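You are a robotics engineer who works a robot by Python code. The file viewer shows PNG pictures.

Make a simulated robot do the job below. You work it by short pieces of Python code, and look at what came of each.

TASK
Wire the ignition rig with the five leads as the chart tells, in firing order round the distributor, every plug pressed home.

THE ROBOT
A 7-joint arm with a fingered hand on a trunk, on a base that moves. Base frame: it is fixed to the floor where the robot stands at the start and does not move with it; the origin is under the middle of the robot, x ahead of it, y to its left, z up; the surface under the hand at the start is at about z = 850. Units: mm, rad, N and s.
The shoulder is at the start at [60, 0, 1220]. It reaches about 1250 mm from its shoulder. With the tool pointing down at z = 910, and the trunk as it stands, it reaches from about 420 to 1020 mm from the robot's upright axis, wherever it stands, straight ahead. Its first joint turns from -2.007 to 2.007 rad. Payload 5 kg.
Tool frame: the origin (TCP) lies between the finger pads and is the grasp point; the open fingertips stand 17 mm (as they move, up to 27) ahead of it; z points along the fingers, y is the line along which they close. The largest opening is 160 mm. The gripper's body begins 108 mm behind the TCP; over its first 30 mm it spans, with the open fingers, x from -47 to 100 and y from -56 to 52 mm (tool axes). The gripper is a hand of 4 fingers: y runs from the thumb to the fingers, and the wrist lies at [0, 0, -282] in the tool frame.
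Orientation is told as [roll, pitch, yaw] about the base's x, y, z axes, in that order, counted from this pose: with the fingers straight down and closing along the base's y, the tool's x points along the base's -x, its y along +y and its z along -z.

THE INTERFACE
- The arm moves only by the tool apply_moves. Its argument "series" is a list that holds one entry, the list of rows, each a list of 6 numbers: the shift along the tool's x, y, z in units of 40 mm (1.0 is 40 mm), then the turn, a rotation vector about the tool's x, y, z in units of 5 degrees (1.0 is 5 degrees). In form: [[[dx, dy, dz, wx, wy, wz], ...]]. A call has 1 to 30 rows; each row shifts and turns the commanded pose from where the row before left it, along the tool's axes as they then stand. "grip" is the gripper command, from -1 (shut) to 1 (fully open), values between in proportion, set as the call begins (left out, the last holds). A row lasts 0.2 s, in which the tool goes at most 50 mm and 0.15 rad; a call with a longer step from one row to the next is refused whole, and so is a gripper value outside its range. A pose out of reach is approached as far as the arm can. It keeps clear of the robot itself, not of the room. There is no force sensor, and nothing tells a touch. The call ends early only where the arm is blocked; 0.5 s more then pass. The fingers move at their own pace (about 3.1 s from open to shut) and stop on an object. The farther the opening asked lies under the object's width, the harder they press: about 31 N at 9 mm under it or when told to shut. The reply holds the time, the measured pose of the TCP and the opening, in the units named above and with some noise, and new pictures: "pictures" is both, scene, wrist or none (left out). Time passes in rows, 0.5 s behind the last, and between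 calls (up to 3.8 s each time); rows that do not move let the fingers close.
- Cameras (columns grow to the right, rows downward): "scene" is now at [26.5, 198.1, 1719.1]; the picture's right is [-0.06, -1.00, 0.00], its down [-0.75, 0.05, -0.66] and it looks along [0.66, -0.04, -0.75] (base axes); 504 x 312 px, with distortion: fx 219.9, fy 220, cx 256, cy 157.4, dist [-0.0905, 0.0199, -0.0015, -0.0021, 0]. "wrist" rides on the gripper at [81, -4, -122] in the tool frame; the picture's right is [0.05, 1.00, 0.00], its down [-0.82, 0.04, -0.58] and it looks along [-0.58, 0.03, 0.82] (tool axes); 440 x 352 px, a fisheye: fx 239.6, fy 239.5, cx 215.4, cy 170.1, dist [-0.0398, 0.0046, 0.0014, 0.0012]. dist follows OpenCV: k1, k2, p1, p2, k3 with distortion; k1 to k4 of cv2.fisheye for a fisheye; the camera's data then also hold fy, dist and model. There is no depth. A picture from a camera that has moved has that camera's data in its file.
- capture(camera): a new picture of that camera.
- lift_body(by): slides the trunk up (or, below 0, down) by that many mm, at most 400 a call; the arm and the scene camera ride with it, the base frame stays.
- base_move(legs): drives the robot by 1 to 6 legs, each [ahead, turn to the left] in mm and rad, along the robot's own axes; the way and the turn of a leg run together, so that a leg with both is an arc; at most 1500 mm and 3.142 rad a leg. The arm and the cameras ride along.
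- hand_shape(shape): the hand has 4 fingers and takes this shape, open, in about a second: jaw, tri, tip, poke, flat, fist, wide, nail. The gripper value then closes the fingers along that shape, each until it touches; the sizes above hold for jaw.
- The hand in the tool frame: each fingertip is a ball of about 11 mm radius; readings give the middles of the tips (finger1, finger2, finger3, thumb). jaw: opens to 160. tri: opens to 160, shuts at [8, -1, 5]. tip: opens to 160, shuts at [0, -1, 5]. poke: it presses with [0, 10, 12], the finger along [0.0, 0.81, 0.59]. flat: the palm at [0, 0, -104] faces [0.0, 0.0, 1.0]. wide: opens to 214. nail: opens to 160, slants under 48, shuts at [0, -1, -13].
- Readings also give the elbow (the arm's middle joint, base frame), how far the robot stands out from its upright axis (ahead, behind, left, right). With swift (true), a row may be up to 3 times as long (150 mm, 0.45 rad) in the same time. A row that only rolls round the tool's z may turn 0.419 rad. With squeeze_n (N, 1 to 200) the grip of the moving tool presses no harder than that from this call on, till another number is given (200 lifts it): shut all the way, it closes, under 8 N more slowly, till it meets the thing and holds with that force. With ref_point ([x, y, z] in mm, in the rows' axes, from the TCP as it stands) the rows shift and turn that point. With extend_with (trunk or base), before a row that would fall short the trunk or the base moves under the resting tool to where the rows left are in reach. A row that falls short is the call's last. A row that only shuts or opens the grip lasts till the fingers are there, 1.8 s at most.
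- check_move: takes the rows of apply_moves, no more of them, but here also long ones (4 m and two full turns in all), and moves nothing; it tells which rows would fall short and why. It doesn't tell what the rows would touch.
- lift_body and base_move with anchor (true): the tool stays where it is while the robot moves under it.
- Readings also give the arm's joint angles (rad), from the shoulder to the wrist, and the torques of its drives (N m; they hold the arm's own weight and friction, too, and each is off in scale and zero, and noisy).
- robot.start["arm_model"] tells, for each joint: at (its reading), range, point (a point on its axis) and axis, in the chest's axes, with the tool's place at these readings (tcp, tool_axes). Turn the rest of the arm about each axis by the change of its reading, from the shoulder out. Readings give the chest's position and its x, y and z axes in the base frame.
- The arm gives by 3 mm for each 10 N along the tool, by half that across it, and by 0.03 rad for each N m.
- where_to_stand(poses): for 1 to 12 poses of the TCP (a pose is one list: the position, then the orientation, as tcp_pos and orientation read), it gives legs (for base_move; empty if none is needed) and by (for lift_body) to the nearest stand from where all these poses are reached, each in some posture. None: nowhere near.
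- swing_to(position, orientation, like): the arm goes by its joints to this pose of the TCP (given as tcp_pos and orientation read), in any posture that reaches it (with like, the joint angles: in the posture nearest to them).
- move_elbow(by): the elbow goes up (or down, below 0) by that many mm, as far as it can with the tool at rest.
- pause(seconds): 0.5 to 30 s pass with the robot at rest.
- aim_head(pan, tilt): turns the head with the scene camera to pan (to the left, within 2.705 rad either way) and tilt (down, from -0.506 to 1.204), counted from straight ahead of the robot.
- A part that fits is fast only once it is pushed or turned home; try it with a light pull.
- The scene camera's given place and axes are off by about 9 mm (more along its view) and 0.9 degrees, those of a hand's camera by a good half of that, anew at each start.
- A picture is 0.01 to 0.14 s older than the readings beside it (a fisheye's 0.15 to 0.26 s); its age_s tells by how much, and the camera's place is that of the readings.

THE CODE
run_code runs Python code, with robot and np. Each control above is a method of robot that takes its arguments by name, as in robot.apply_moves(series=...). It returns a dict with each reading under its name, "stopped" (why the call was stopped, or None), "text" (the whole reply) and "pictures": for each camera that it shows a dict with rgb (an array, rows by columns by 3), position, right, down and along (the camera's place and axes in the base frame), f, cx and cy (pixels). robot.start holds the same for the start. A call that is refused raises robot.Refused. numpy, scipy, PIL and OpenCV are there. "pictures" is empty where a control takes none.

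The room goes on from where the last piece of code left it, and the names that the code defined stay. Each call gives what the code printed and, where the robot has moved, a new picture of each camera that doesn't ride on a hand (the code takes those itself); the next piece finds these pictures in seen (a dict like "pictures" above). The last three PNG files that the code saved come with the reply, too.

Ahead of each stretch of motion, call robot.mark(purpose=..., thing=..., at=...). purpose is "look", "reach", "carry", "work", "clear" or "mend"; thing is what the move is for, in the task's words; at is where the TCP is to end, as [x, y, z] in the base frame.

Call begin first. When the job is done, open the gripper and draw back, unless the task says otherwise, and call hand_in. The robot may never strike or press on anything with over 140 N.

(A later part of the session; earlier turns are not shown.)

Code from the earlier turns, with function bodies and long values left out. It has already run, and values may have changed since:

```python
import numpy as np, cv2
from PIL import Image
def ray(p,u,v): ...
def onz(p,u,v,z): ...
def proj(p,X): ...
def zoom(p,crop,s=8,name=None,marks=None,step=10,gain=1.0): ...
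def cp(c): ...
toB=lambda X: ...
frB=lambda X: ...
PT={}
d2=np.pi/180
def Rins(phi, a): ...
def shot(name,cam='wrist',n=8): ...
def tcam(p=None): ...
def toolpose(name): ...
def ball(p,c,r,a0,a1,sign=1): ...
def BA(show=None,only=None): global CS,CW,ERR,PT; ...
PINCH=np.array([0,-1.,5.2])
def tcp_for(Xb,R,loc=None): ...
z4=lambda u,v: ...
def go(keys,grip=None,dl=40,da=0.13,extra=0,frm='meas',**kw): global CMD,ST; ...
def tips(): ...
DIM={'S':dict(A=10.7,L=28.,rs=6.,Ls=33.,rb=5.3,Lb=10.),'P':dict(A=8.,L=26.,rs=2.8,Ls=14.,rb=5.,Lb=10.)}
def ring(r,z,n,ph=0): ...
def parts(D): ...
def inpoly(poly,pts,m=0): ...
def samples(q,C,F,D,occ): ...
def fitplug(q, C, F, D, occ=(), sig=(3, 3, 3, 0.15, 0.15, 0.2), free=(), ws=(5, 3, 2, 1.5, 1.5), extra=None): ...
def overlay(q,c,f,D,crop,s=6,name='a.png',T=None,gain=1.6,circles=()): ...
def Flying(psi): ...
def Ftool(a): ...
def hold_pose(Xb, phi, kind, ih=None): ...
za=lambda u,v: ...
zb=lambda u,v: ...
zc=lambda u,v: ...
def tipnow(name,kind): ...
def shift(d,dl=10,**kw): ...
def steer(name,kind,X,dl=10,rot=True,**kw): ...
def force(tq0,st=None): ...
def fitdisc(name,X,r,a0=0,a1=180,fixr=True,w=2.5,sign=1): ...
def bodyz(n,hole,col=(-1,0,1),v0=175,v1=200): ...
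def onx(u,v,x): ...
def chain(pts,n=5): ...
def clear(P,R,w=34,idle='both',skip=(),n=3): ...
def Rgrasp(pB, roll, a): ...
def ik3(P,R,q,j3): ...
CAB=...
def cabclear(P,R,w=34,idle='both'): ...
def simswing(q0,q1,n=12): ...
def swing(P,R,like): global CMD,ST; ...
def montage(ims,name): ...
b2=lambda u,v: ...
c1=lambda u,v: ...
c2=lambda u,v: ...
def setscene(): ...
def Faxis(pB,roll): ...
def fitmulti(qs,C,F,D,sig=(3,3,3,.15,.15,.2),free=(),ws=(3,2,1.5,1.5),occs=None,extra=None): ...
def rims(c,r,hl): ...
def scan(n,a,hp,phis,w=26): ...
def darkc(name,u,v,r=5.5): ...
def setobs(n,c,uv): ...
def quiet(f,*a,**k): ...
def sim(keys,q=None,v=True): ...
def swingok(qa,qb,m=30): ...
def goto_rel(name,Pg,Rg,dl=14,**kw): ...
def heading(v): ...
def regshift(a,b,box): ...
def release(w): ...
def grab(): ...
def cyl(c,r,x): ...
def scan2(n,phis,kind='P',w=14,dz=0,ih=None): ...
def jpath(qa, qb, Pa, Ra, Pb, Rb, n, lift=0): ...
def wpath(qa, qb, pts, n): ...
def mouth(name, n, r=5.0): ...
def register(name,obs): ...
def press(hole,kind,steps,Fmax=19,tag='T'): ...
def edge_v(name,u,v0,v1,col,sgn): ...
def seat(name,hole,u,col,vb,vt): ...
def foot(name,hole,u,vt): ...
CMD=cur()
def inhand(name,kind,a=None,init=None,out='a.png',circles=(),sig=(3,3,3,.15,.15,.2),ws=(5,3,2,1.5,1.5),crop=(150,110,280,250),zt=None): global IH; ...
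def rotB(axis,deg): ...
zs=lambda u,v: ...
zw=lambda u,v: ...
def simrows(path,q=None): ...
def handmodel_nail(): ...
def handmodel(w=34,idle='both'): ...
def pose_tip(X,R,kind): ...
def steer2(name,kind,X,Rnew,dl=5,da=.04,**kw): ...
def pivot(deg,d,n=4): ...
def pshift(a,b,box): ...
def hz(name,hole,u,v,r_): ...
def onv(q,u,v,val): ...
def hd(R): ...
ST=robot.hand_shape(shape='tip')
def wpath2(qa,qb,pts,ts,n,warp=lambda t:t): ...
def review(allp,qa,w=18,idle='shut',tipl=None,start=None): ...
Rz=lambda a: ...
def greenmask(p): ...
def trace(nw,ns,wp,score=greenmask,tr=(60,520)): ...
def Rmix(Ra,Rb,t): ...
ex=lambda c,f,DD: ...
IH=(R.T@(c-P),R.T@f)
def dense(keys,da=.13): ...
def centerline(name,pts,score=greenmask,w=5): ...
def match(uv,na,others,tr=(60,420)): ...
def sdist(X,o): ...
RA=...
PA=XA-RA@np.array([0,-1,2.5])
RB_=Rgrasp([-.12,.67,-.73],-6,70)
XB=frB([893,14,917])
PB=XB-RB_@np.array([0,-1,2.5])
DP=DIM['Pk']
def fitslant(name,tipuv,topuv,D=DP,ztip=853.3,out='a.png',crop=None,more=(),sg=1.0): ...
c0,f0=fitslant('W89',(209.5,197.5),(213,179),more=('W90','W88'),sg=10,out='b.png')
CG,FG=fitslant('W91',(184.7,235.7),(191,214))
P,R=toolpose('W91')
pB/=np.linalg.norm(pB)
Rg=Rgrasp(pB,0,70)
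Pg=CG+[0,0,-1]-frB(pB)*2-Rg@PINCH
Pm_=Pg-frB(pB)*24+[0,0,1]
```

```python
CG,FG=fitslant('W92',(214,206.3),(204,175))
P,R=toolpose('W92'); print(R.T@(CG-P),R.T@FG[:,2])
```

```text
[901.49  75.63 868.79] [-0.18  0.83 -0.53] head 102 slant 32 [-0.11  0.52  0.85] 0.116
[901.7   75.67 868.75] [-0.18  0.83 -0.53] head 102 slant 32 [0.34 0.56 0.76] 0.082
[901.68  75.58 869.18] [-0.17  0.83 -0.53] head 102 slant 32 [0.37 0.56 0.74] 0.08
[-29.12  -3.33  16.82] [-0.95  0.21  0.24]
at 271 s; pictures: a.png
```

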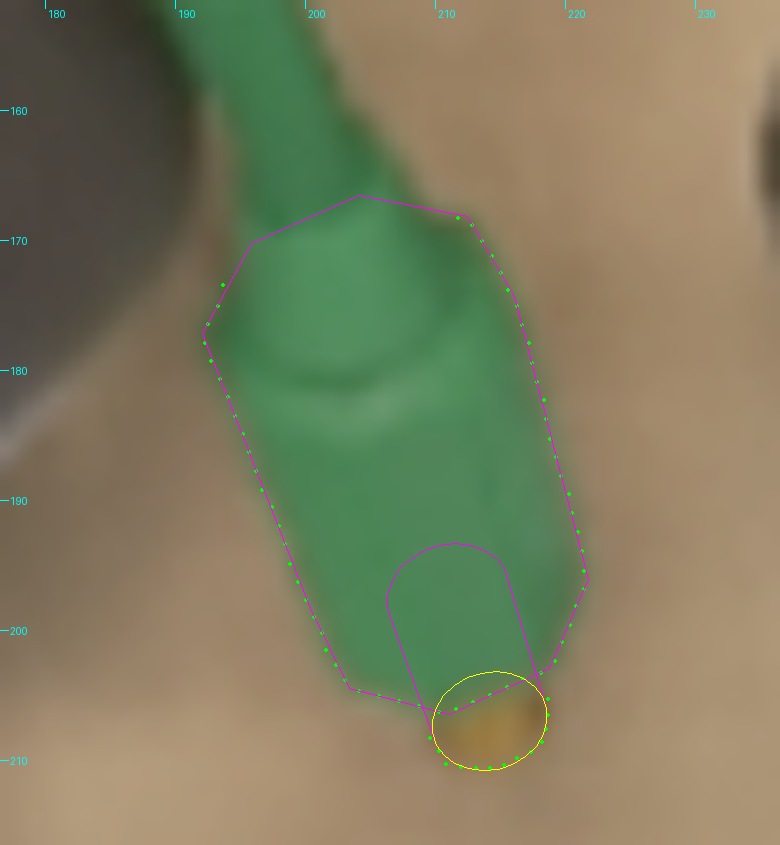

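```python
pB=toB(FG[:,2]); Rg=Rgrasp(pB,0,70); Pg=CG-FG[:,2]*2.5-Rg@PINCH-Rg[:,1]*1.5; print(hd(Rg),clear(Pg,Rg,27,n=3))
goto_rel('W92',Pg,Rg,dl=10); shot('W93')
P,R=toolpose('W93'); ex=lambda c,f,DD:np.array([((c+f[:,2]*28.75)[2]-853.5)/1.])
c,f,DD,T,e=fitmulti([cp('W93')],CG,FG,DP,extra=ex,ws=(5,3,2,1.5)); print(toB(c),toB(f[:,2]),e,R.T@(c-P),R.T@f[:,2],'pinch in plug',f.T@(P+R@PINCH-c))
overlay(cp('W93'),c,f,DP,(150,110,280,240),7,'a.png',T[0])
```

```text
(-78, 12) [(3.8, 'f3', 'table'), (8.2, 'thtip', 'table'), (9.2, 'f2tip', 'table')]
t 271.9 stop None tcpB [902.57  75.56 874.8 ] grip 26.7 q [-0.122, 0.981, 0.606, 1.665, 2.203, -0.918, 1.005] tips [[30.2, 125.2, -15.3], [-0.6, 24.1, 6.7], [-29.9, 125.1, -14.0], [0.3, -26.2, 3.8]] tq [0.41, -37.37, 6.52, -9.34, -0.34, -0.07, -0.1]
   off aim [ 0.95 -0.7  -0.5 ] [ 0.26  0.02 -0.27]
[903.85  76.13 870.07] [-0.24  0.79 -0.57] 0.10784103033956519 [-1.47 -1.3   4.97] [-0.92  0.06  0.38] pinch in plug [-0.85  0.09 -1.25]
at 272 s; pictures: scene, a.png
```

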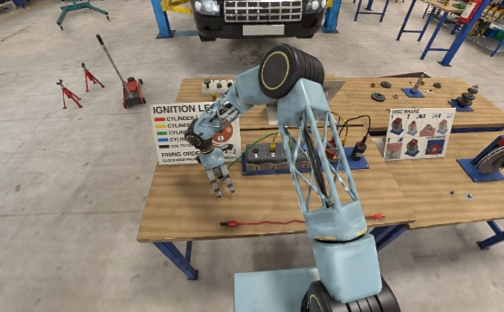

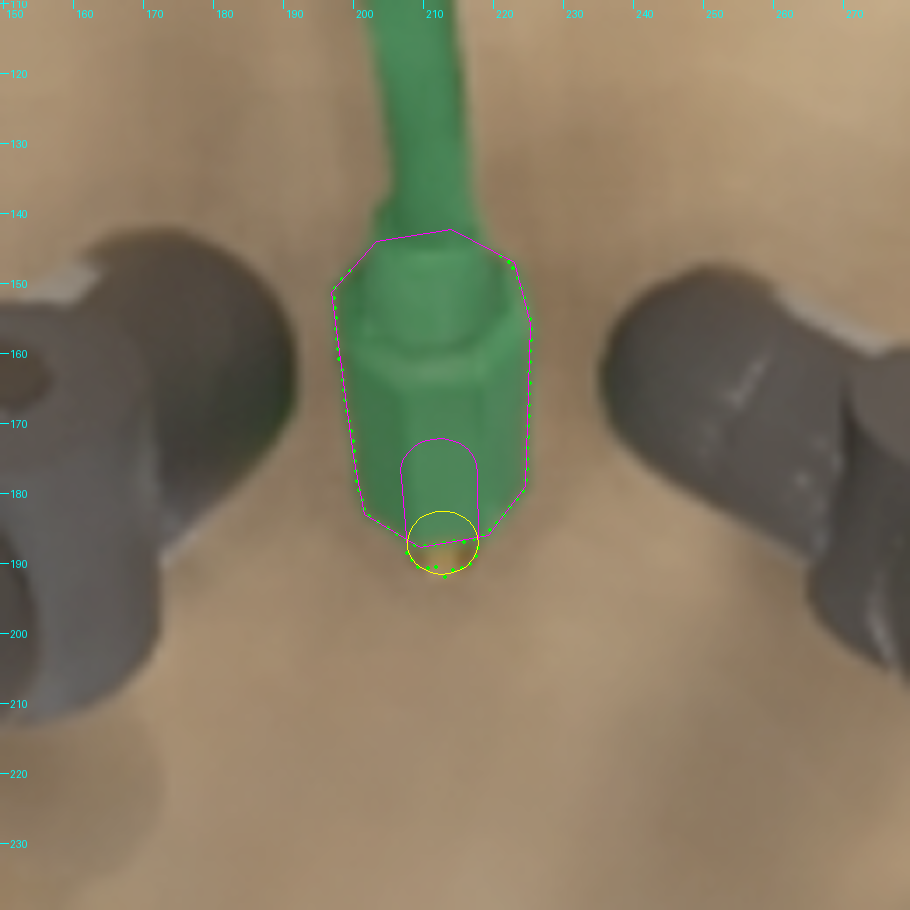

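```python
CAB.pop('green')
for a_ in (60,68,75):
    for hp in (15,18):
        for phi in (-56,-50,-44,-38,-32):
            R_=Rins(phi,a_); P_=PT['tL']+[0,0,hp]-R_@PINCH; print(a_,hp,phi,clear(P_,R_,15,skip=('tLT',),n=3),cabclear(P_,R_,15))
```

```text
60 15 -56 [(10.3, 'f2tip', 'pC'), (11.9, 'f2tip', 'tcT'), (13.1, 'f2', 'pC')] (1.9, 'th', 'blue')
60 15 -50 [(8.5, 'f2tip', 'pC'), (10.1, 'f2tip', 'tcT'), (10.8, 'f2', 'pC')] (8.0, 'th', 'blue')
60 15 -44 [(6.7, 'f2tip', 'pC'), (8.4, 'f2tip', 'tcT'), (8.5, 'f2', 'pC')] (13.6, 'th', 'blue')
60 15 -38 [(5.0, 'f2tip', 'pC'), (6.1, 'f2', 'pC'), (6.7, 'f2tip', 'tcT')] (18.3, 'th', 'blue')
60 15 -32 [(3.4, 'f2tip', 'pC'), (3.8, 'f2', 'pC'), (5.1, 'f2tip', 'tcT')] (21.8, 'th', 'blue')
60 18 -56 [(10.3, 'f2tip', 'pC'), (12.6, 'f2tip', 'tcT'), (13.1, 'f2', 'pC')] (2.2, 'th', 'blue')
60 18 -50 [(8.5, 'f2tip', 'pC'), (10.8, 'f2', 'pC'), (10.8, 'f2tip', 'tcT')] (7.8, 'th', 'blue')
60 18 -44 [(6.7, 'f2tip', 'pC'), (8.5, 'f2', 'pC'), (9.2, 'f2tip', 'tcT')] (13.7, 'th', 'blue')
60 18 -38 [(5.0, 'f2tip', 'pC'), (6.1, 'f2', 'pC'), (7.6, 'f2tip', 'tcT')] (18.4, 'th', 'blue')
60 18 -32 [(3.4, 'f2tip', 'pC'), (3.8, 'f2', 'pC'), (6.1, 'f2tip', 'tcT')] (21.3, 'th', 'blue')
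68 15 -56 [(10.3, 'f2tip', 'pC'), (11.3, 'th', 'p4'), (11.9, 'f2tip', 'tcT')] (0.9, 'th', 'blue')
68 15 -50 [(8.5, 'f2tip', 'pC'), (9.8, 'f2', 't1T'), (10.1, 'f2tip', 'tcT')] (6.9, 'th', 'blue')
68 15 -44 [(6.7, 'f2tip', 'pC'), (7.7, 'f2', 't1T'), (8.4, 'f2tip', 'tcT')] (12.5, 'th', 'blue')
68 15 -38 [(5.0, 'f2tip', 'pC'), (6.3, 'f2', 'pC'), (6.7, 'f2tip', 'tcT')] (17.5, 'th', 'blue')
68 15 -32 [(3.5, 'f2tip', 'pC'), (4.0, 'f2', 'pC'), (5.1, 'f2tip', 'tcT')] (21.1, 'th', 'blue')
68 18 -56 [(10.3, 'f2tip', 'pC'), (12.6, 'f2tip', 'tcT'), (13.4, 'f2', 'pC')] (0.7, 'th', 'blue')
68 18 -50 [(8.5, 'f2tip', 'pC'), (10.9, 'f2tip', 'tcT'), (11.0, 'f2', 'pC')] (6.7, 'th', 'blue')
68 18 -44 [(6.7, 'f2tip', 'pC'), (8.7, 'f2', 'pC'), (9.2, 'f2tip', 'tcT')] (12.6, 'th', 'blue')
68 18 -38 [(5.0, 'f2tip', 'pC'), (6.3, 'f2', 'pC'), (7.6, 'f2tip', 'tcT')] (17.4, 'th', 'blue')
68 18 -32 [(3.5, 'f2tip', 'pC'), (4.0, 'f2', 'pC'), (6.1, 'f2tip', 'tcT')] (21.0, 'th', 'blue')
75 15 -56 [(1.7, 'th', 'p4'), (10.3, 'f2tip', 'pC'), (11.6, 'f2', 't1T')] (-0.5, 'th', 'blue')
75 15 -50 [(5.4, 'th', 'p4'), (8.5, 'f2tip', 'pC'), (8.6, 'f2', 't1T')] (6.4, 'th', 'blue')
75 15 -44 [(6.6, 'f2', 't1T'), (6.8, 'f2tip', 'pC'), (7.5, 'th', 'p4')] (12.2, 'th', 'blue')
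75 15 -38 [(5.1, 'f2tip', 'pC'), (5.9, 'f2', 't1T'), (6.5, 'f2', 'pC')] (17.1, 'th', 'blue')
75 15 -32 [(3.5, 'f2tip', 'pC'), (4.1, 'f2', 'pC'), (5.1, 'f2tip', 'tcT')] (21.1, 'th', 'blue')
75 18 -56 [(4.3, 'th', 'p4'), (10.3, 'f2tip', 'pC'), (12.6, 'f2tip', 'tcT')] (-0.6, 'th', 'blue')
75 18 -50 [(7.3, 'th', 'p4'), (8.5, 'f2tip', 'pC'), (10.8, 'f2', 't1T')] (6.3, 'th', 'blue')
75 18 -44 [(6.8, 'f2tip', 'pC'), (7.5, 'th', 'p4'), (8.8, 'f2', 'pC')] (11.8, 'th', 'blue')
75 18 -38 [(5.1, 'f2tip', 'pC'), (6.5, 'f2', 'pC'), (7.6, 'f2tip', 'tcT')] (17.2, 'th', 'blue')
75 18 -32 [(3.5, 'f2tip', 'pC'), (4.1, 'f2', 'pC'), (6.1, 'f2tip', 'tcT')] (21.3, 'th', 'blue')
at 272 s; pictures: none, as the robot has not moved
```

```python
grab(); shot('W94'); P,R=toolpose('W93')
inhand('W94','Pk',init=(R.T@(c-P),R.T@f),sig=(1.5,1.5,1.5,.1,.1,.3),ws=(3,2,1.5,1.5))
P,R=CMD; tipl=IH[0]+IH[1][:,2]*28.75
PL,RL=hold_pose(toB(PT['tL'])+[0,0,8],-46,'Pk'); fL=frB([np.cos(-46*d2),np.sin(-46*d2),0])
keys=[(P+frB([-3,-8,28]),R,15),(frB([850,-20,955]),Rins(-66,33),35),(frB([795,-140,990]),Rins(-58,48),35),(frB([785,-265,1000]),Rins(-55,58),35),(frB([825,-375,1012]),Rmix(Rins(-55,58),RL,.7),35),(frB([900,-420,1022]),RL,30)]
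q_=review(dense(keys+[(PL-fL*25+[0,0,8],RL,20),(PL,RL,15)]),np.array(ST['joint angles']),w=15,tipl=tipl)
```

```text
t 273.4 stop None tcpB [902.48  75.6  874.7 ] grip 13.0 q [-0.122, 0.981, 0.606, 1.665, 2.203, -0.918, 1.007] tips [[30.1, 110.7, -3.5], [-0.6, 15.1, 5.8], [-29.6, 110.8, -4.0], [-0.3, -17.6, 3.2]] tq [-0.46, -37.4, 7.18, -9.99, -0.27, -0.11, -0.07]
   off aim [ 0.85 -0.66 -0.6 ] [ 0.24 -0.09 -0.16]
in hand: centre [-1.69 -0.3   5.06] a 68.7 side 0.8 pinch in plug [-0.19  0.99 -1.53] tip [-28.47   0.09  15.51] res 0.08 | tipB [897.31  99.4  853.95] axisB [-0.19  0.81 -0.55]
[900.  72. 889.] (-78, 12) 15 0.0 [-0.11  0.96  0.62  1.68  2.22 -0.93  1.    0.  ] (17.5, 'f3', 'table') (182.7, 'cam', 'yellow') [895.  96. 868.]
[899.  68. 903.] (-78, 12) 15 0.0 [-0.1   0.93  0.63  1.69  2.23 -0.94  0.99  0.  ] (31.5, 'f3', 'table') (182.7, 'cam', 'yellow') [893.  92. 882.]
[886.  46. 916.] (-73, 17) 28 0.105 [-0.12  0.89  0.6   1.75  2.18 -0.97  1.    0.  ] (41.2, 'f3', 'table') (182.7, 'cam', 'yellow') [881.  68. 893.]
[874.  24. 929.] (-71, 23) 28 0.105 [-0.15  0.84  0.57  1.81  2.13 -1.    1.02  0.  ] (51.5, 'f3', 'table') (184.0, 'cam', 'yellow') [868.  44. 904.]
[862.   2. 942.] (-68, 28) 28 0.105 [-0.18  0.8   0.54  1.87  2.07 -1.03  1.04  0.  ] (51.8, 'thtip', 'block') (186.6, 'cam', 'yellow') [856.  19. 915.]
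[850. -20. 955.] (-66, 33) 28 0.105 [-0.21  0.77  0.51  1.94  2.01 -1.06  1.06  0.  ] (44.7, 'thtip', 'block') (174.9, 'thtip', 'yellow') [844.  -6. 926.]
[836. -50. 964.] (-64, 37) 34 0.074 [-0.22  0.73  0.48  2.02  1.95 -1.06  1.1   0.  ] (49.2, 'thtip', 'block') (158.5, 'thtip', 'yellow') [830. -38. 934.]
[823. -80. 972.] (-62, 41) 34 0.074 [-0.23  0.69  0.45  2.11  1.88 -1.06  1.15  0.  ] (64.9, 'thtip', 'block') (147.5, 'thtip', 'yellow') [817. -70. 942.]
[ 809. -110.  981.] (-60, 44) 34 0.074 [-0.24  0.66  0.42  2.19  1.81 -1.07  1.2   0.  ] (81.1, 'thtip', 'block') (143.1, 'thtip', 'yellow') [ 804. -102.  950.]
[ 795. -140.  990.] (-58, 48) 34 0.074 [-0.25  0.63  0.39  2.27  1.73 -1.09  1.26  0.  ] (97.3, 'thtip', 'block') (145.8, 'thtip', 'yellow') [ 791. -134.  958.]
[ 793. -171.  992.] (-57, 50) 31 0.046 [-0.24  0.62  0.35  2.32  1.65 -1.09  1.3   0.  ] (100.7, 'thtip', 'block') (142.9, 'th', 'yellow') [ 789. -166.  961.]
[ 790. -203.  995.] (-56, 53) 31 0.046 [-0.23  0.62  0.32  2.37  1.57 -1.1   1.35  0.  ] (104.1, 'thtip', 'block') (139.4, 'th', 'yellow') [ 787. -199.  963.]
[ 788. -234.  998.] (-56, 56) 31 0.046 [-0.21  0.62  0.28  2.41  1.49 -1.11  1.4   0.  ] (107.5, 'thtip', 'block') (138.5, 'th', 'yellow') [ 786. -231.  965.]
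[ 785. -265. 1000.] (-55, 58) 31 0.046 [-0.19  0.62  0.24  2.46  1.4  -1.13  1.45  0.  ] (110.9, 'f3', 'table') (143.2, 'th', 'yellow') [ 784. -263.  968.]
[ 795. -293. 1003.] (-53, 60) 29 0.043 [-0.16  0.62  0.2   2.47  1.29 -1.14  1.48  0.  ] (103.8, 'thtip', 'block') (139.9, 'th', 'yellow') [ 795. -292.  971.]
[ 805. -320. 1006.] (-52, 62) 29 0.043 [-0.13  0.63  0.16  2.49  1.19 -1.15  1.51  0.  ] (97.0, 'thtip', 'block') (133.9, 'thtip', 'blue') [ 805. -320.  974.]
[ 815. -348. 1009.] (-50, 64) 29 0.043 [-0.09  0.64  0.12  2.5   1.08 -1.17  1.54  0.  ] (90.9, 'thtip', 'block') (122.6, 'thtip', 'blue') [ 816. -348.  977.]
[ 825. -375. 1012.] (-48, 65) 29 0.043 [-0.05  0.65  0.08  2.5   0.97 -1.19  1.56  0.  ] (85.5, 'thtip', 'block') (116.6, 'th', 'blue') [ 827. -377.  980.]
[ 850. -390. 1015.] (-47, 67) 29 0.024 [-0.03  0.66  0.05  2.46  0.91 -1.17  1.54  0.  ] (71.7, 'thtip', 'block') (93.9, 'th', 'blue') [ 852. -392.  983.]
[ 875. -405. 1019.] (-47, 68) 29 0.024 [-0.01  0.67  0.03  2.41  0.87 -1.16  1.52  0.  ] (65.2, 'thtip', 'block') (69.6, 'th', 'blue') [ 878. -407.  986.]
[ 900. -420. 1022.] (-46, 69) 29 0.024 [ 0.02  0.68  0.01  2.36  0.82 -1.14  1.5   0.  ] (55.2, 'th', 'p4') (47.7, 'th', 'blue') [ 903. -423.  990.]
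[ 917. -422. 1020.] (-46, 69) 17 0.0 [ 0.02  0.69  0.01  2.33  0.83 -1.12  1.48  0.  ] (42.7, 'th', 'p4') (31.7, 'th', 'blue') [ 920. -425.  988.]
[ 933. -424. 1018.] (-46, 69) 17 0.0 [ 0.02  0.71  0.01  2.29  0.83 -1.1   1.46  0.  ] (33.9, 'th', 'p4') (16.6, 'th', 'blue') [ 936. -427.  986.]
[ 950. -427. 1016.] (-46, 69) 17 0.0 [ 0.02  0.72  0.01  2.25  0.84 -1.08  1.44  0.  ] (29.8, 'th', 'p4') (3.8, 'th', 'blue') [ 953. -429.  984.]
[ 958. -436. 1012.] (-46, 69) 13 0.0 [ 0.03  0.74 -0.    2.22  0.82 -1.07  1.44  0.  ] (18.9, 'f2tip', 'pC') (6.9, 'th', 'blue') [ 962. -438.  980.]
[ 967. -445. 1008.] (-46, 69) 13 0.0 [ 0.05  0.75 -0.01  2.2   0.81 -1.06  1.44  0.  ] (6.8, 'f2tip', 'pC') (10.2, 'th', 'blue') [ 970. -447.  976.]
at 273 s; pictures: scene, a.png
```

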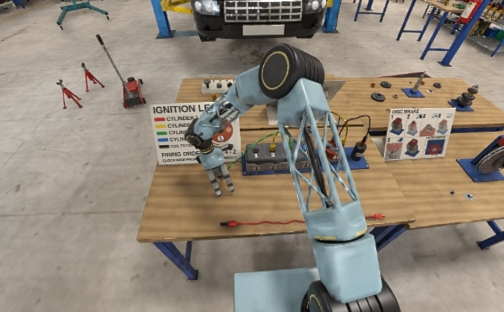

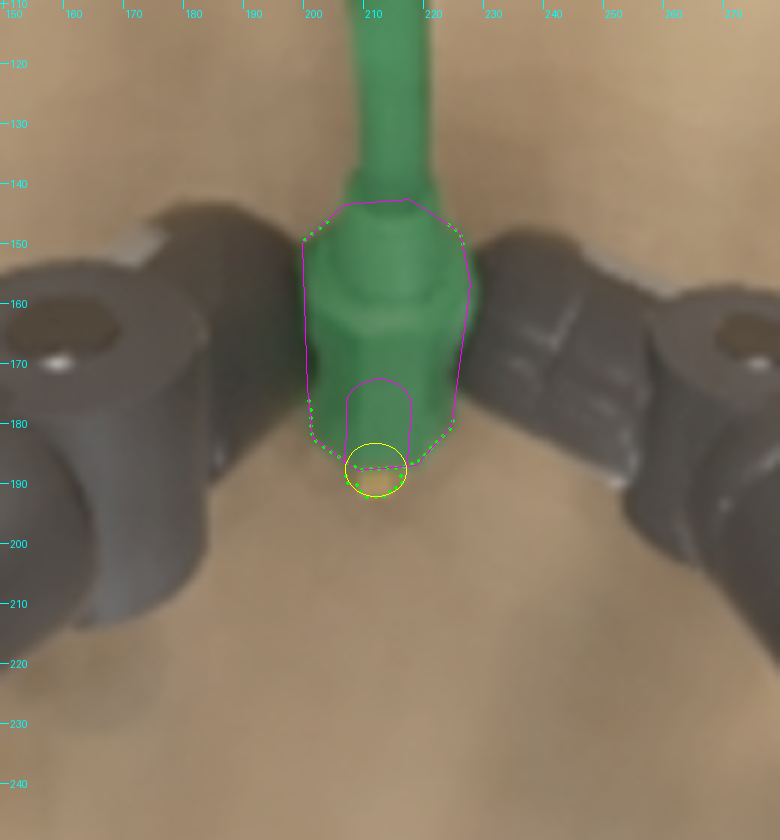

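```python
robot.mark(purpose='carry',thing='green lead plug to the left distributor tower',at=list(PL))
go(keys[:4],frm='cmd'); shot('W95'); shot('S95','scene')
inhand('W95','Pk',init=IH,sig=(1.5,1.5,1.5,.1,.1,.3),ws=(4,3,2,1.5,1.5))
zoom(cp('W95'),(0,0,440,352),2.2,'b.png',gain=1.3); zoom(cp('S95'),(210,90,370,210),7,'c.png',gain=1.2)
```

```text
t 276.7 stop None tcpB [ 785.14 -263.97 1001.4 ] grip 13.0 q [-0.192, 0.618, 0.241, 2.457, 1.393, -1.127, 1.456] tips [[29.5, 99.4, 3.2], [-0.6, 15.1, 5.8], [-29.9, 97.4, 3.4], [-0.3, -17.6, 3.2]] tq [-0.01, -25.75, 0.94, -4.27, -0.19, -1.39, -0.11]
   off aim [0.14 1.03 1.4 ] [ 0.44 -0.13  0.08]
in hand: centre [-1.7  -0.21  4.86] a 66.4 side 0.7 pinch in plug [-0.32  1.22 -1.43] tip [-28.05   0.15  16.37] res 0.11 | tipB [ 784.8  -263.51  968.7 ] axisB [-0.09  0.11 -0.99]
at 277 s; pictures: scene, a.png, b.png, c.png
```

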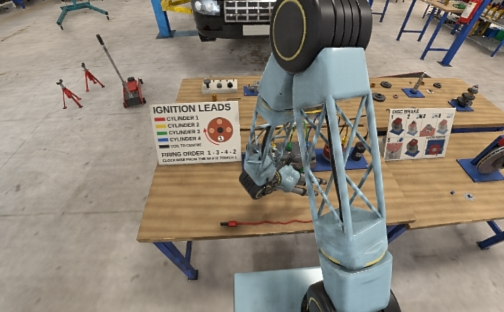

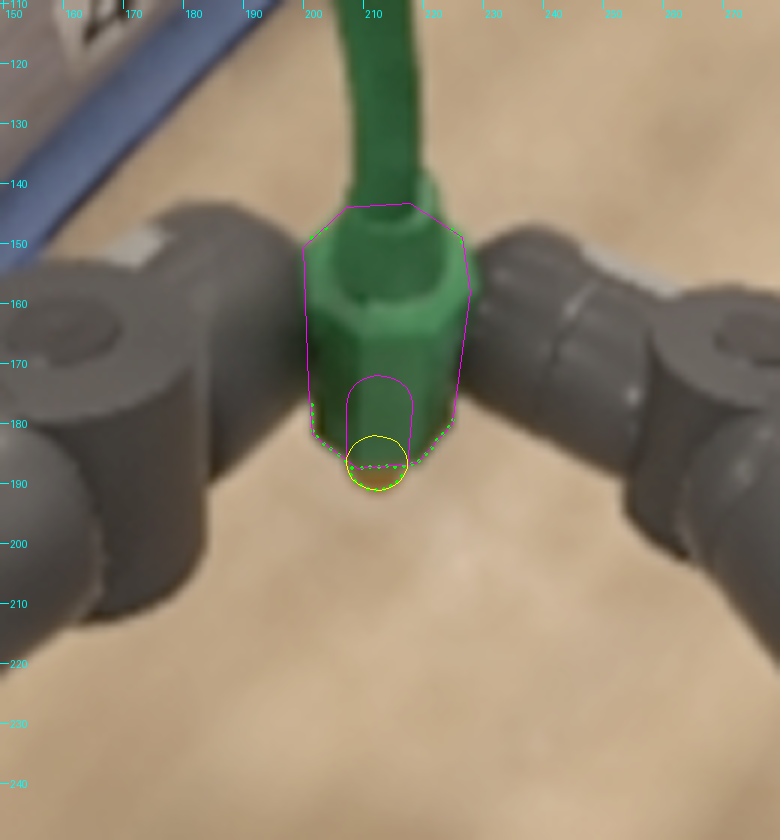

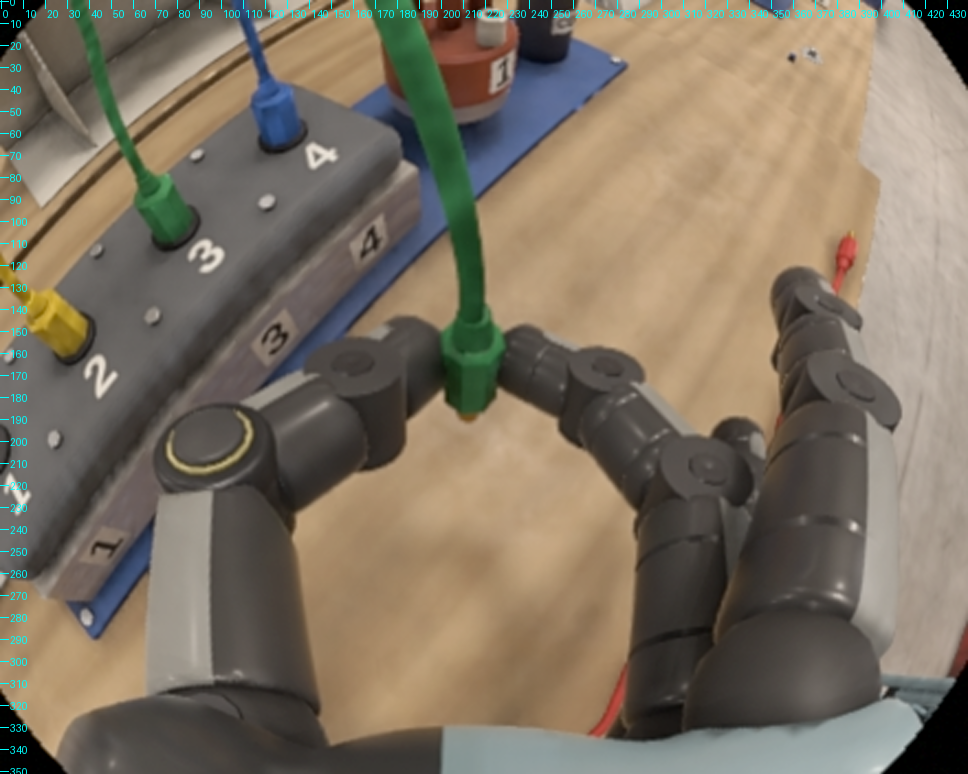

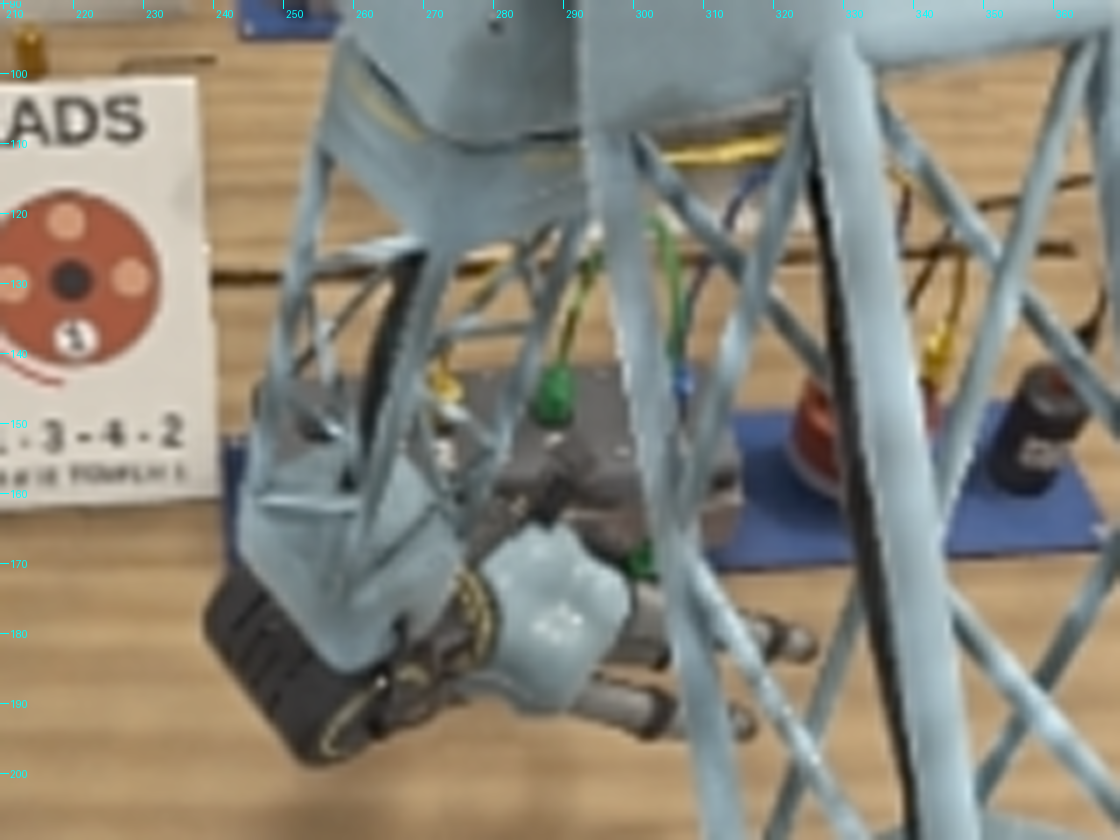

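```python
PL,RL=hold_pose(toB(PT['tL'])+[0,0,7],-45,'Pk'); tipl=IH[0]+IH[1][:,2]*28.75
keys=[(frB([825,-375,1010]),Rmix(CMD[1],RL,.7),35),(frB([890,-425,1018]),RL,30),(PL+frB([-22,8,8]),RL,20)]
q_=review(dense(keys+[(PL,RL,15)]),np.array(ST['joint angles']),w=15,tipl=tipl)
go(keys,frm='cmd'); shot('W96'); shot('S96','scene')
inhand('W96','Pk',init=IH,sig=(1.5,1.5,1.5,.1,.1,.3),ws=(4,3,2,1.5,1.5),circles=[(PT['tL'],5),(PT['t1'],5)])
zoom(cp('W96'),(0,0,440,352),2.2,'b.png',gain=1.3); zoom(cp('S96'),(230,80,390,200),7,'c.png',gain=1.2)
```

```text
[ 795. -293. 1002.] (-53, 59) 29 0.04 [-0.16  0.62  0.2   2.48  1.29 -1.13  1.48  0.  ] (103.5, 'thtip', 'block') (140.0, 'th', 'yellow') [ 795. -292.  970.]
[ 805. -320. 1005.] (-51, 61) 29 0.04 [-0.12  0.62  0.16  2.49  1.18 -1.14  1.5   0.  ] (96.5, 'thtip', 'block') (134.0, 'thtip', 'blue') [ 805. -320.  973.]
[ 815. -348. 1008.] (-49, 62) 29 0.04 [-0.08  0.63  0.12  2.5   1.06 -1.14  1.53  0.  ] (90.0, 'thtip', 'block') (122.6, 'thtip', 'blue') [ 816. -349.  975.]
[ 825. -375. 1010.] (-48, 64) 29 0.04 [-0.04  0.64  0.08  2.5   0.95 -1.15  1.55  0.  ] (84.2, 'thtip', 'block') (116.6, 'thtip', 'blue') [ 827. -377.  978.]
[ 847. -392. 1013.] (-47, 65) 27 0.023 [-0.01  0.64  0.06  2.47  0.89 -1.14  1.54  0.  ] (71.5, 'thtip', 'block') (97.2, 'th', 'blue') [ 849. -394.  980.]
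[ 868. -408. 1015.] (-46, 66) 27 0.023 [ 0.02  0.65  0.03  2.43  0.83 -1.12  1.52  0.  ] (64.9, 'thtip', 'block') (76.2, 'th', 'blue') [ 871. -411.  983.]
[ 890. -425. 1018.] (-45, 66) 27 0.023 [ 0.04  0.66  0.01  2.39  0.78 -1.1   1.51  0.  ] (63.4, 'th', 'p4') (58.8, 'th', 'blue') [ 893. -427.  986.]
[ 908. -429. 1017.] (-45, 66) 19 0.0 [ 0.05  0.67  0.01  2.35  0.78 -1.08  1.49  0.  ] (49.2, 'th', 'p4') (42.1, 'th', 'blue') [ 911. -431.  985.]
[ 927. -433. 1016.] (-45, 66) 19 0.0 [ 0.05  0.69  0.01  2.3   0.79 -1.05  1.46  0.  ] (38.5, 'th', 'p4') (26.7, 'th', 'blue') [ 930. -435.  984.]
[ 945. -437. 1015.] (-45, 66) 19 0.0 [ 0.05  0.7   0.    2.26  0.79 -1.03  1.44  0.  ] (26.0, 'f2tip', 'pC') (14.9, 'th', 'blue') [ 948. -439.  983.]
[ 956. -441. 1011.] (-45, 66) 12 0.0 [ 0.06  0.72  0.    2.23  0.79 -1.02  1.43  0.  ] (15.6, 'f2tip', 'pC') (13.1, 'th', 'blue') [ 959. -443.  979.]
[ 967. -445. 1007.] (-45, 66) 12 0.0 [ 0.06  0.73 -0.    2.2   0.79 -1.01  1.42  0.  ] (6.3, 'f2tip', 'pC') (11.4, 'th', 'blue') [ 970. -447.  975.]
t 280.0 stop None tcpB [ 944.32 -436.08 1016.2 ] grip 13.0 q [0.061, 0.705, 0.016, 2.26, 0.794, -1.045, 1.44] tips [[29.5, 99.4, 3.2], [-0.6, 15.1, 5.8], [-29.9, 97.4, 3.4], [-0.3, -17.6, 3.2]] tq [-0.1, -30.27, 0.13, -7.31, -0.29, -1.76, -0.21]
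   off aim [-1.07  0.76  1.4 ] [ 0.07  0.35 -0.02]
in hand: centre [-0.96 -0.15  4.83] a 66.8 side -1.8 pinch in plug [-0.01  1.14 -0.71] tip [-27.38  -1.06  16.14] res 0.1 | tipB [ 948.87 -437.85  984.81] axisB [ 0.03  0.03 -1.  ]
at 284 s; pictures: scene, a.png, b.png, c.png
```

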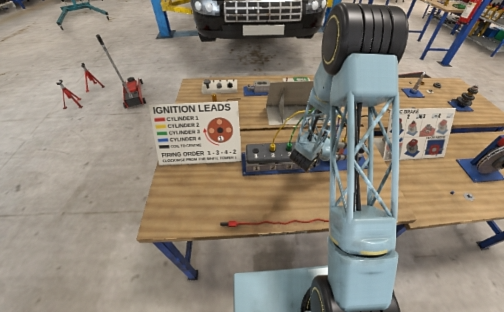

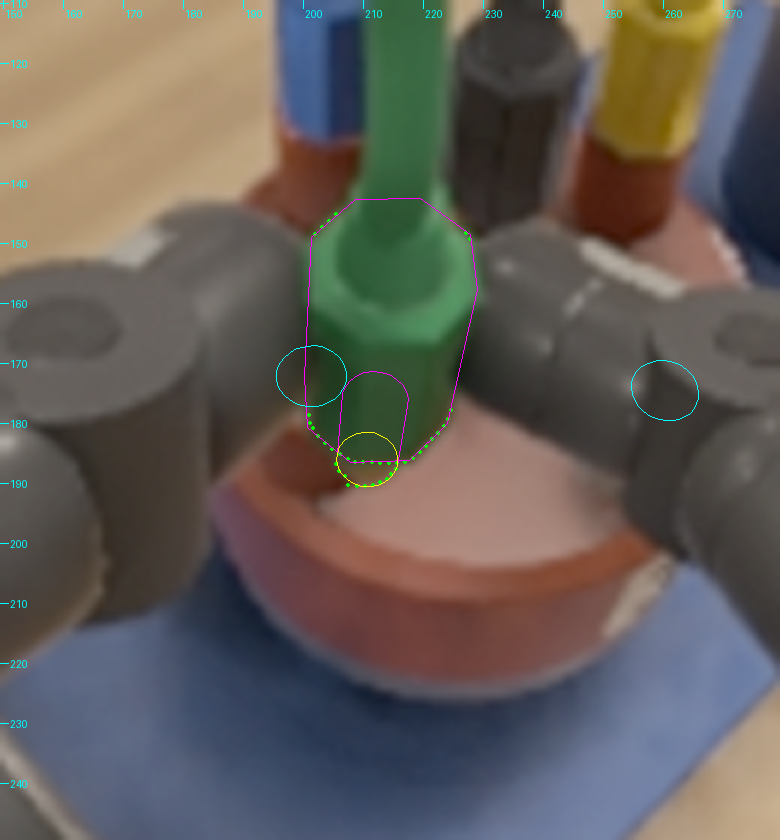

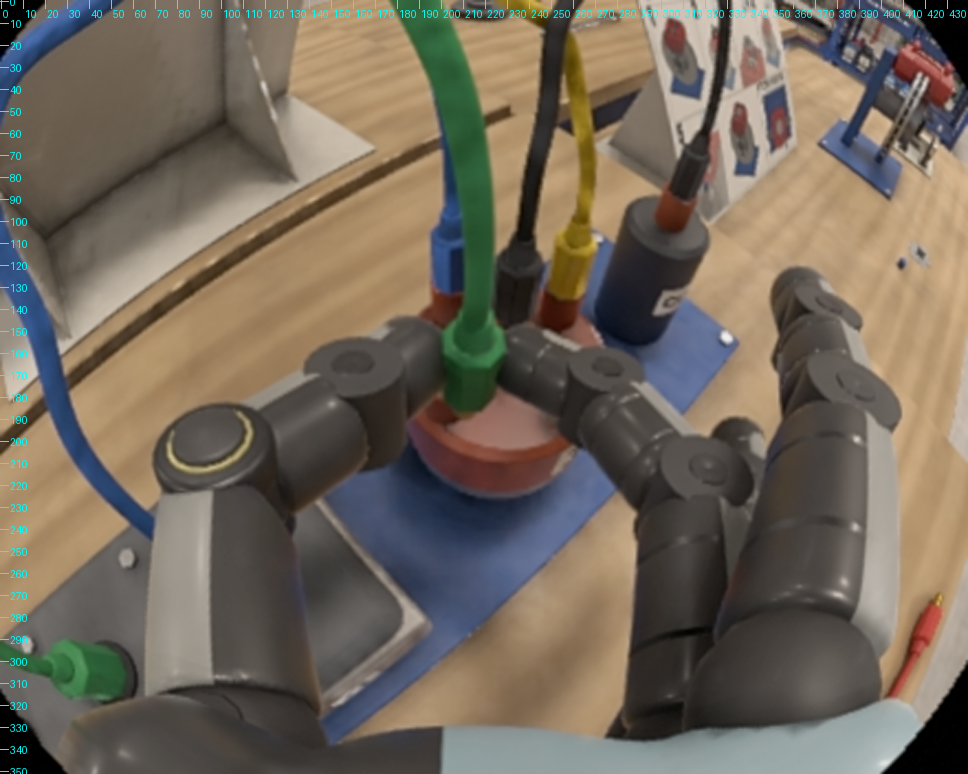

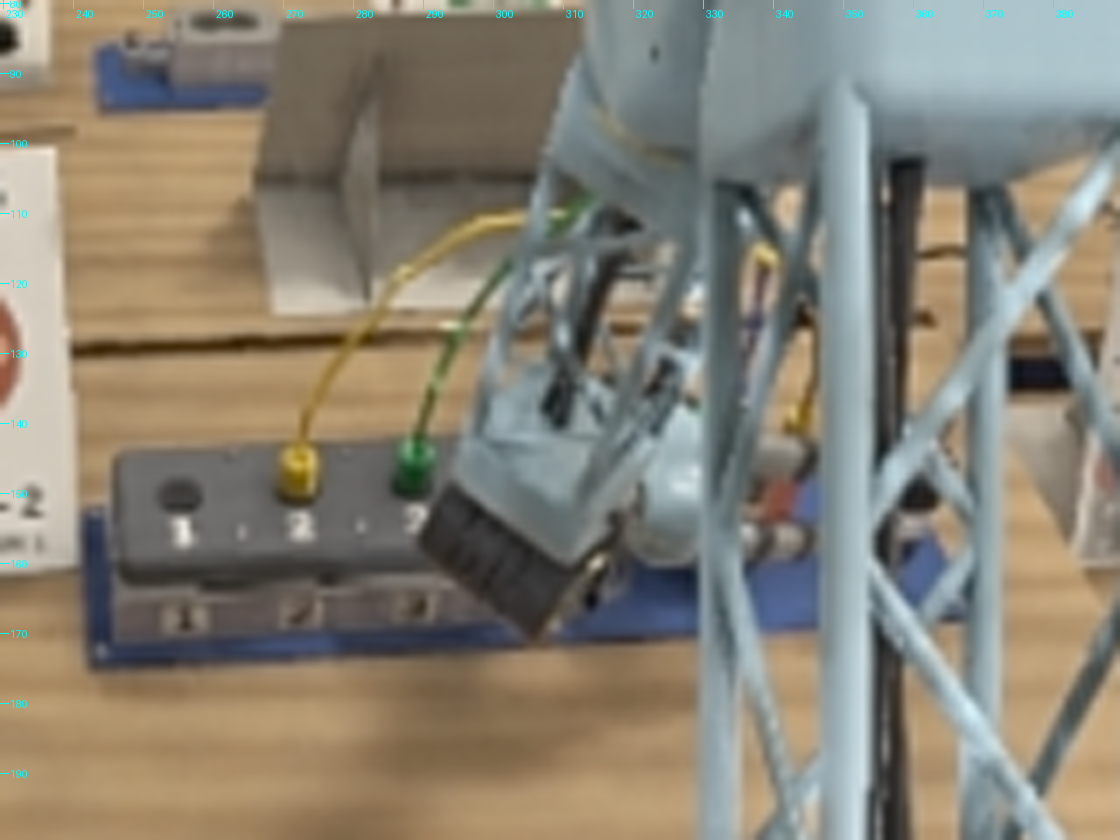

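```python
steer('W96','Pk',PT['tL']+[0,0,6],dl=12); shot('W97'); TQ0=ST['joint torques']
inhand('W97','Pk',init=IH,sig=(1.2,1.2,1.2,.05,.05,.3),ws=(3,2,1.5,1.5),circles=[(PT['tL'],5),(PT['tL'],9.3),(PT['t1'],5)],crop=(160,130,290,240))
```

```text
t 289.2 stop None tcpB [ 968.3  -444.46 1005.  ] grip 13.0 q [0.056, 0.747, 0.0, 2.19, 0.815, -1.019, 1.374] tips [[29.5, 99.4, 3.2], [-0.6, 15.1, 5.8], [-29.9, 97.4, 3.4], [-0.3, -17.6, 3.2]] tq [0.32, -31.0, -0.83, -7.23, -0.53, -1.47, -0.21]
   off aim [0.54 0.83 1.43] [ 0.09  0.22 -0.  ]
in hand: centre [ 0.42 -0.2   7.11] a 81.5 side -3.6 pinch in plug [ 2.05 -0.48  0.18] tip [-27.96  -2.01  11.35] res 0.18 | tipB [ 968.11 -443.64  975.02] axisB [-0.16  0.2  -0.97]
at 291 s; pictures: scene, a.png
```

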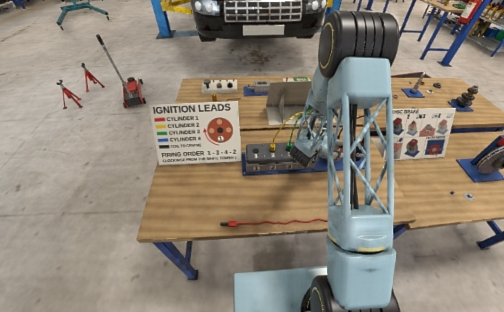

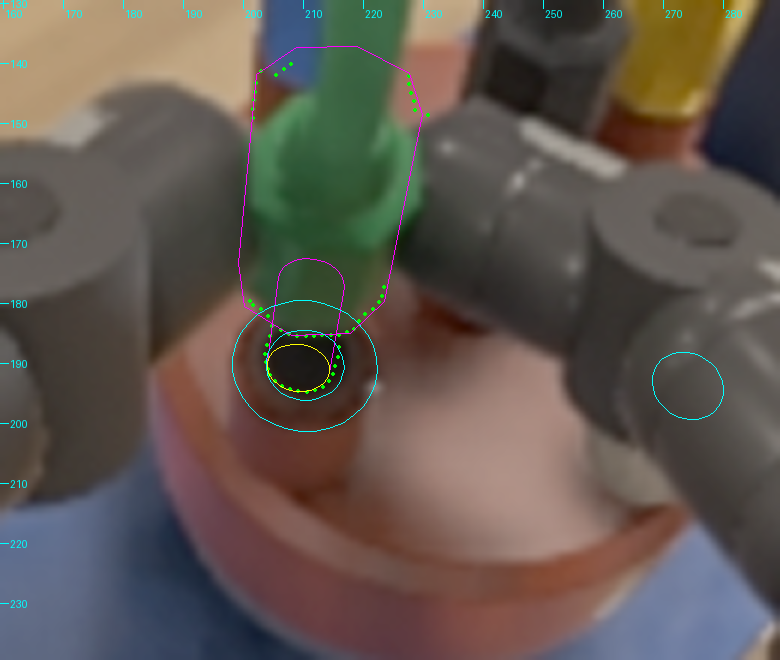

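```python
shot('W98',n=5)
a=zoom(cp('W96'),(185,120,245,210),8,None,gain=1.6); b=zoom(cp('W97'),(185,120,245,210),8,None,gain=1.6); c_=zoom(cp('W98'),(185,120,245,210),8,None,gain=1.6)
im=Image.new('RGB',(a.width*3,a.height)); im.paste(a,(0,0)); im.paste(b,(a.width,0)); im.paste(c_,(2*a.width,0)); im.save('b.png')
zoom(cp('W98'),(0,0,440,352),2.2,'c.png',gain=1.3)
for a0 in (58,50):
    inhand('W98','Pk',init=(np.array([-1.,-.3,4.8]),Ftool(a0)),sig=(.8,.8,.8,.1,.1,.3),ws=(2,1.5,1.5),circles=[(PT['tL'],5),(PT['tL'],9.3)],crop=(175,125,255,215))
```

```text
in hand: centre [-0.05 -0.64  5.39] a 58.0 side 2.2 pinch in plug [ 0.17  0.34 -0.15] tip [-24.41   0.49  20.61] res 0.28 | tipB [ 973.36 -452.36  974.71] axisB [ 0.06 -0.16 -0.99]
in hand: centre [-1.33 -0.14  4.7 ] a 49.1 side -3.2 pinch in plug [-1.36  0.73 -0.63] tip [-23.02  -1.72  23.5 ] res 0.29 | tipB [ 977.19 -453.06  974.77] axisB [ 0.23 -0.2  -0.95]
at 296 s; pictures: b.png, c.png, a.png
```

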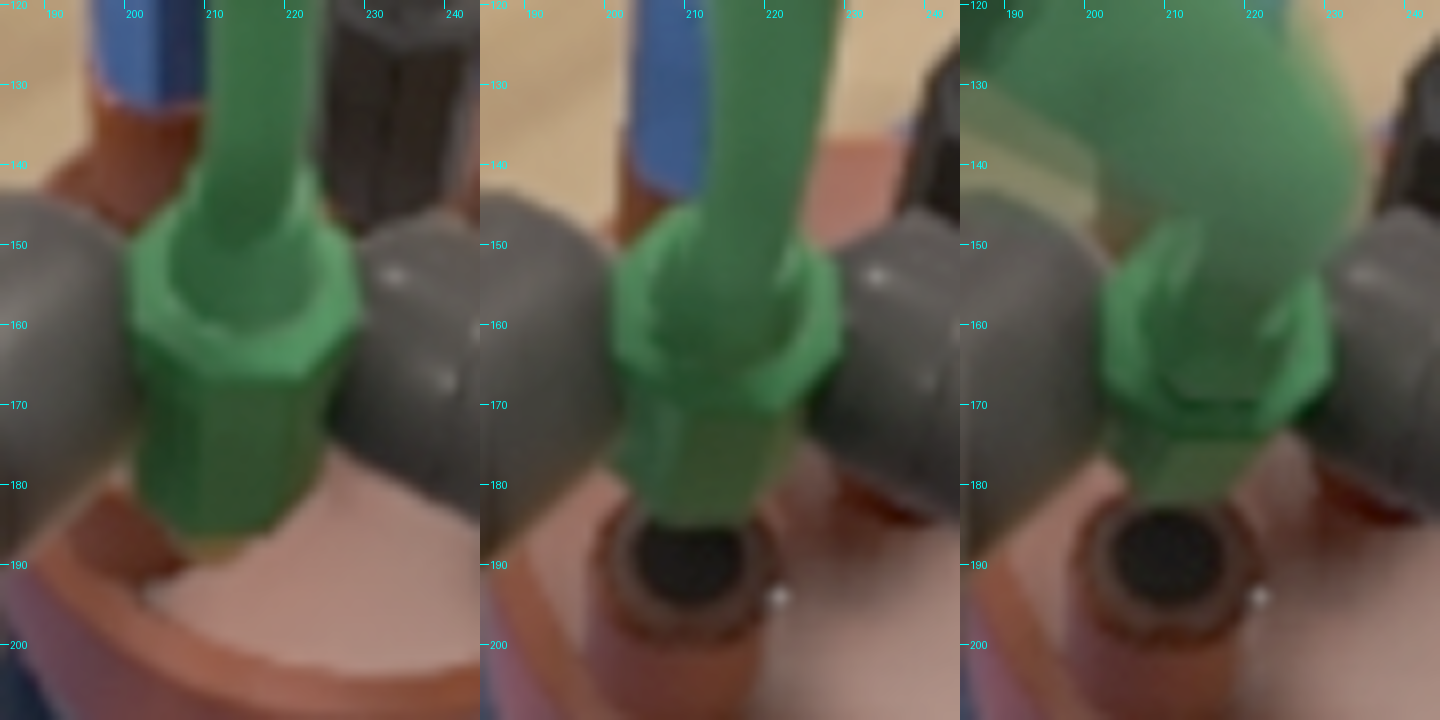

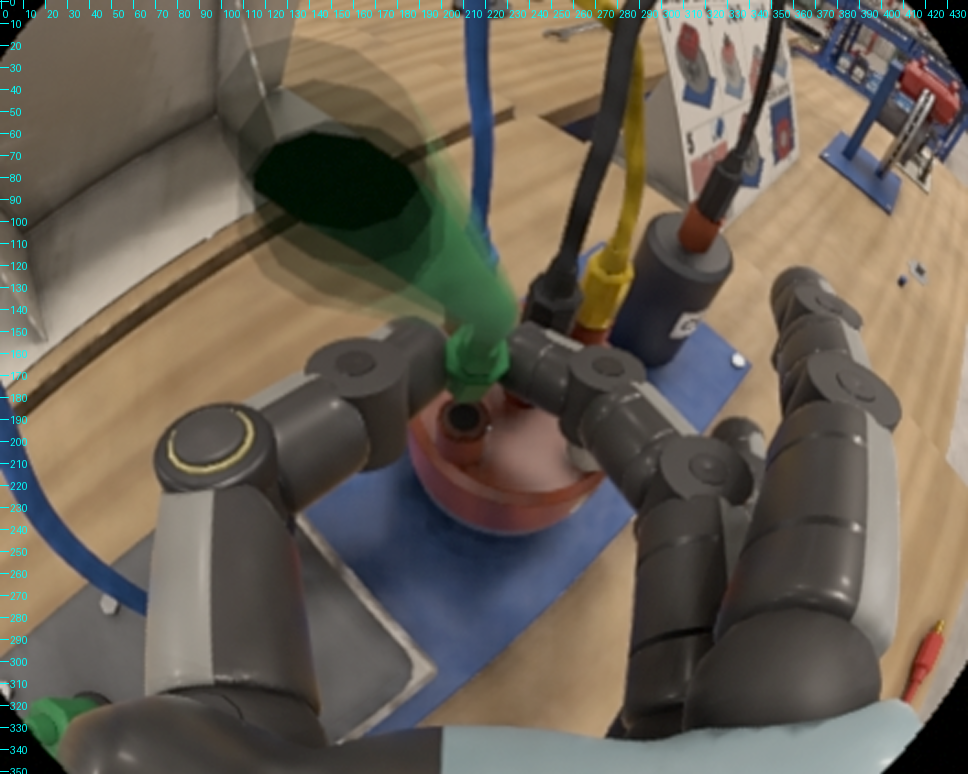

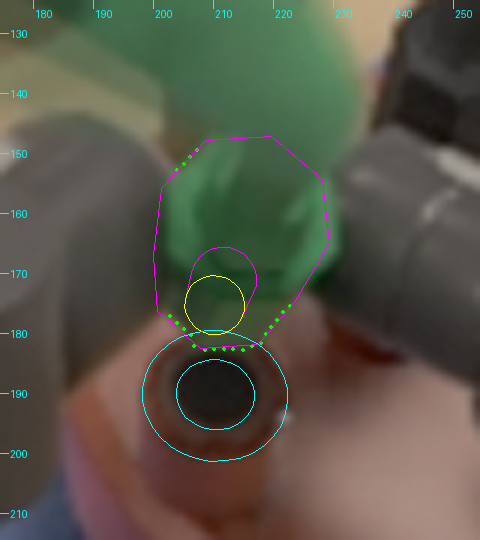

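```python
shot('W99',n=4); shot('S99','scene',n=3)
zoom(cp('W99'),(175,120,255,215),10,'a.png',gain=1.6); zoom(cp('W99'),(0,0,440,352),2.2,'c.png',gain=1.3); zoom(cp('S99'),(230,80,390,200),7,'b.png',gain=1.2)
```

```text
at 302 s; pictures: a.png, c.png, b.png
```

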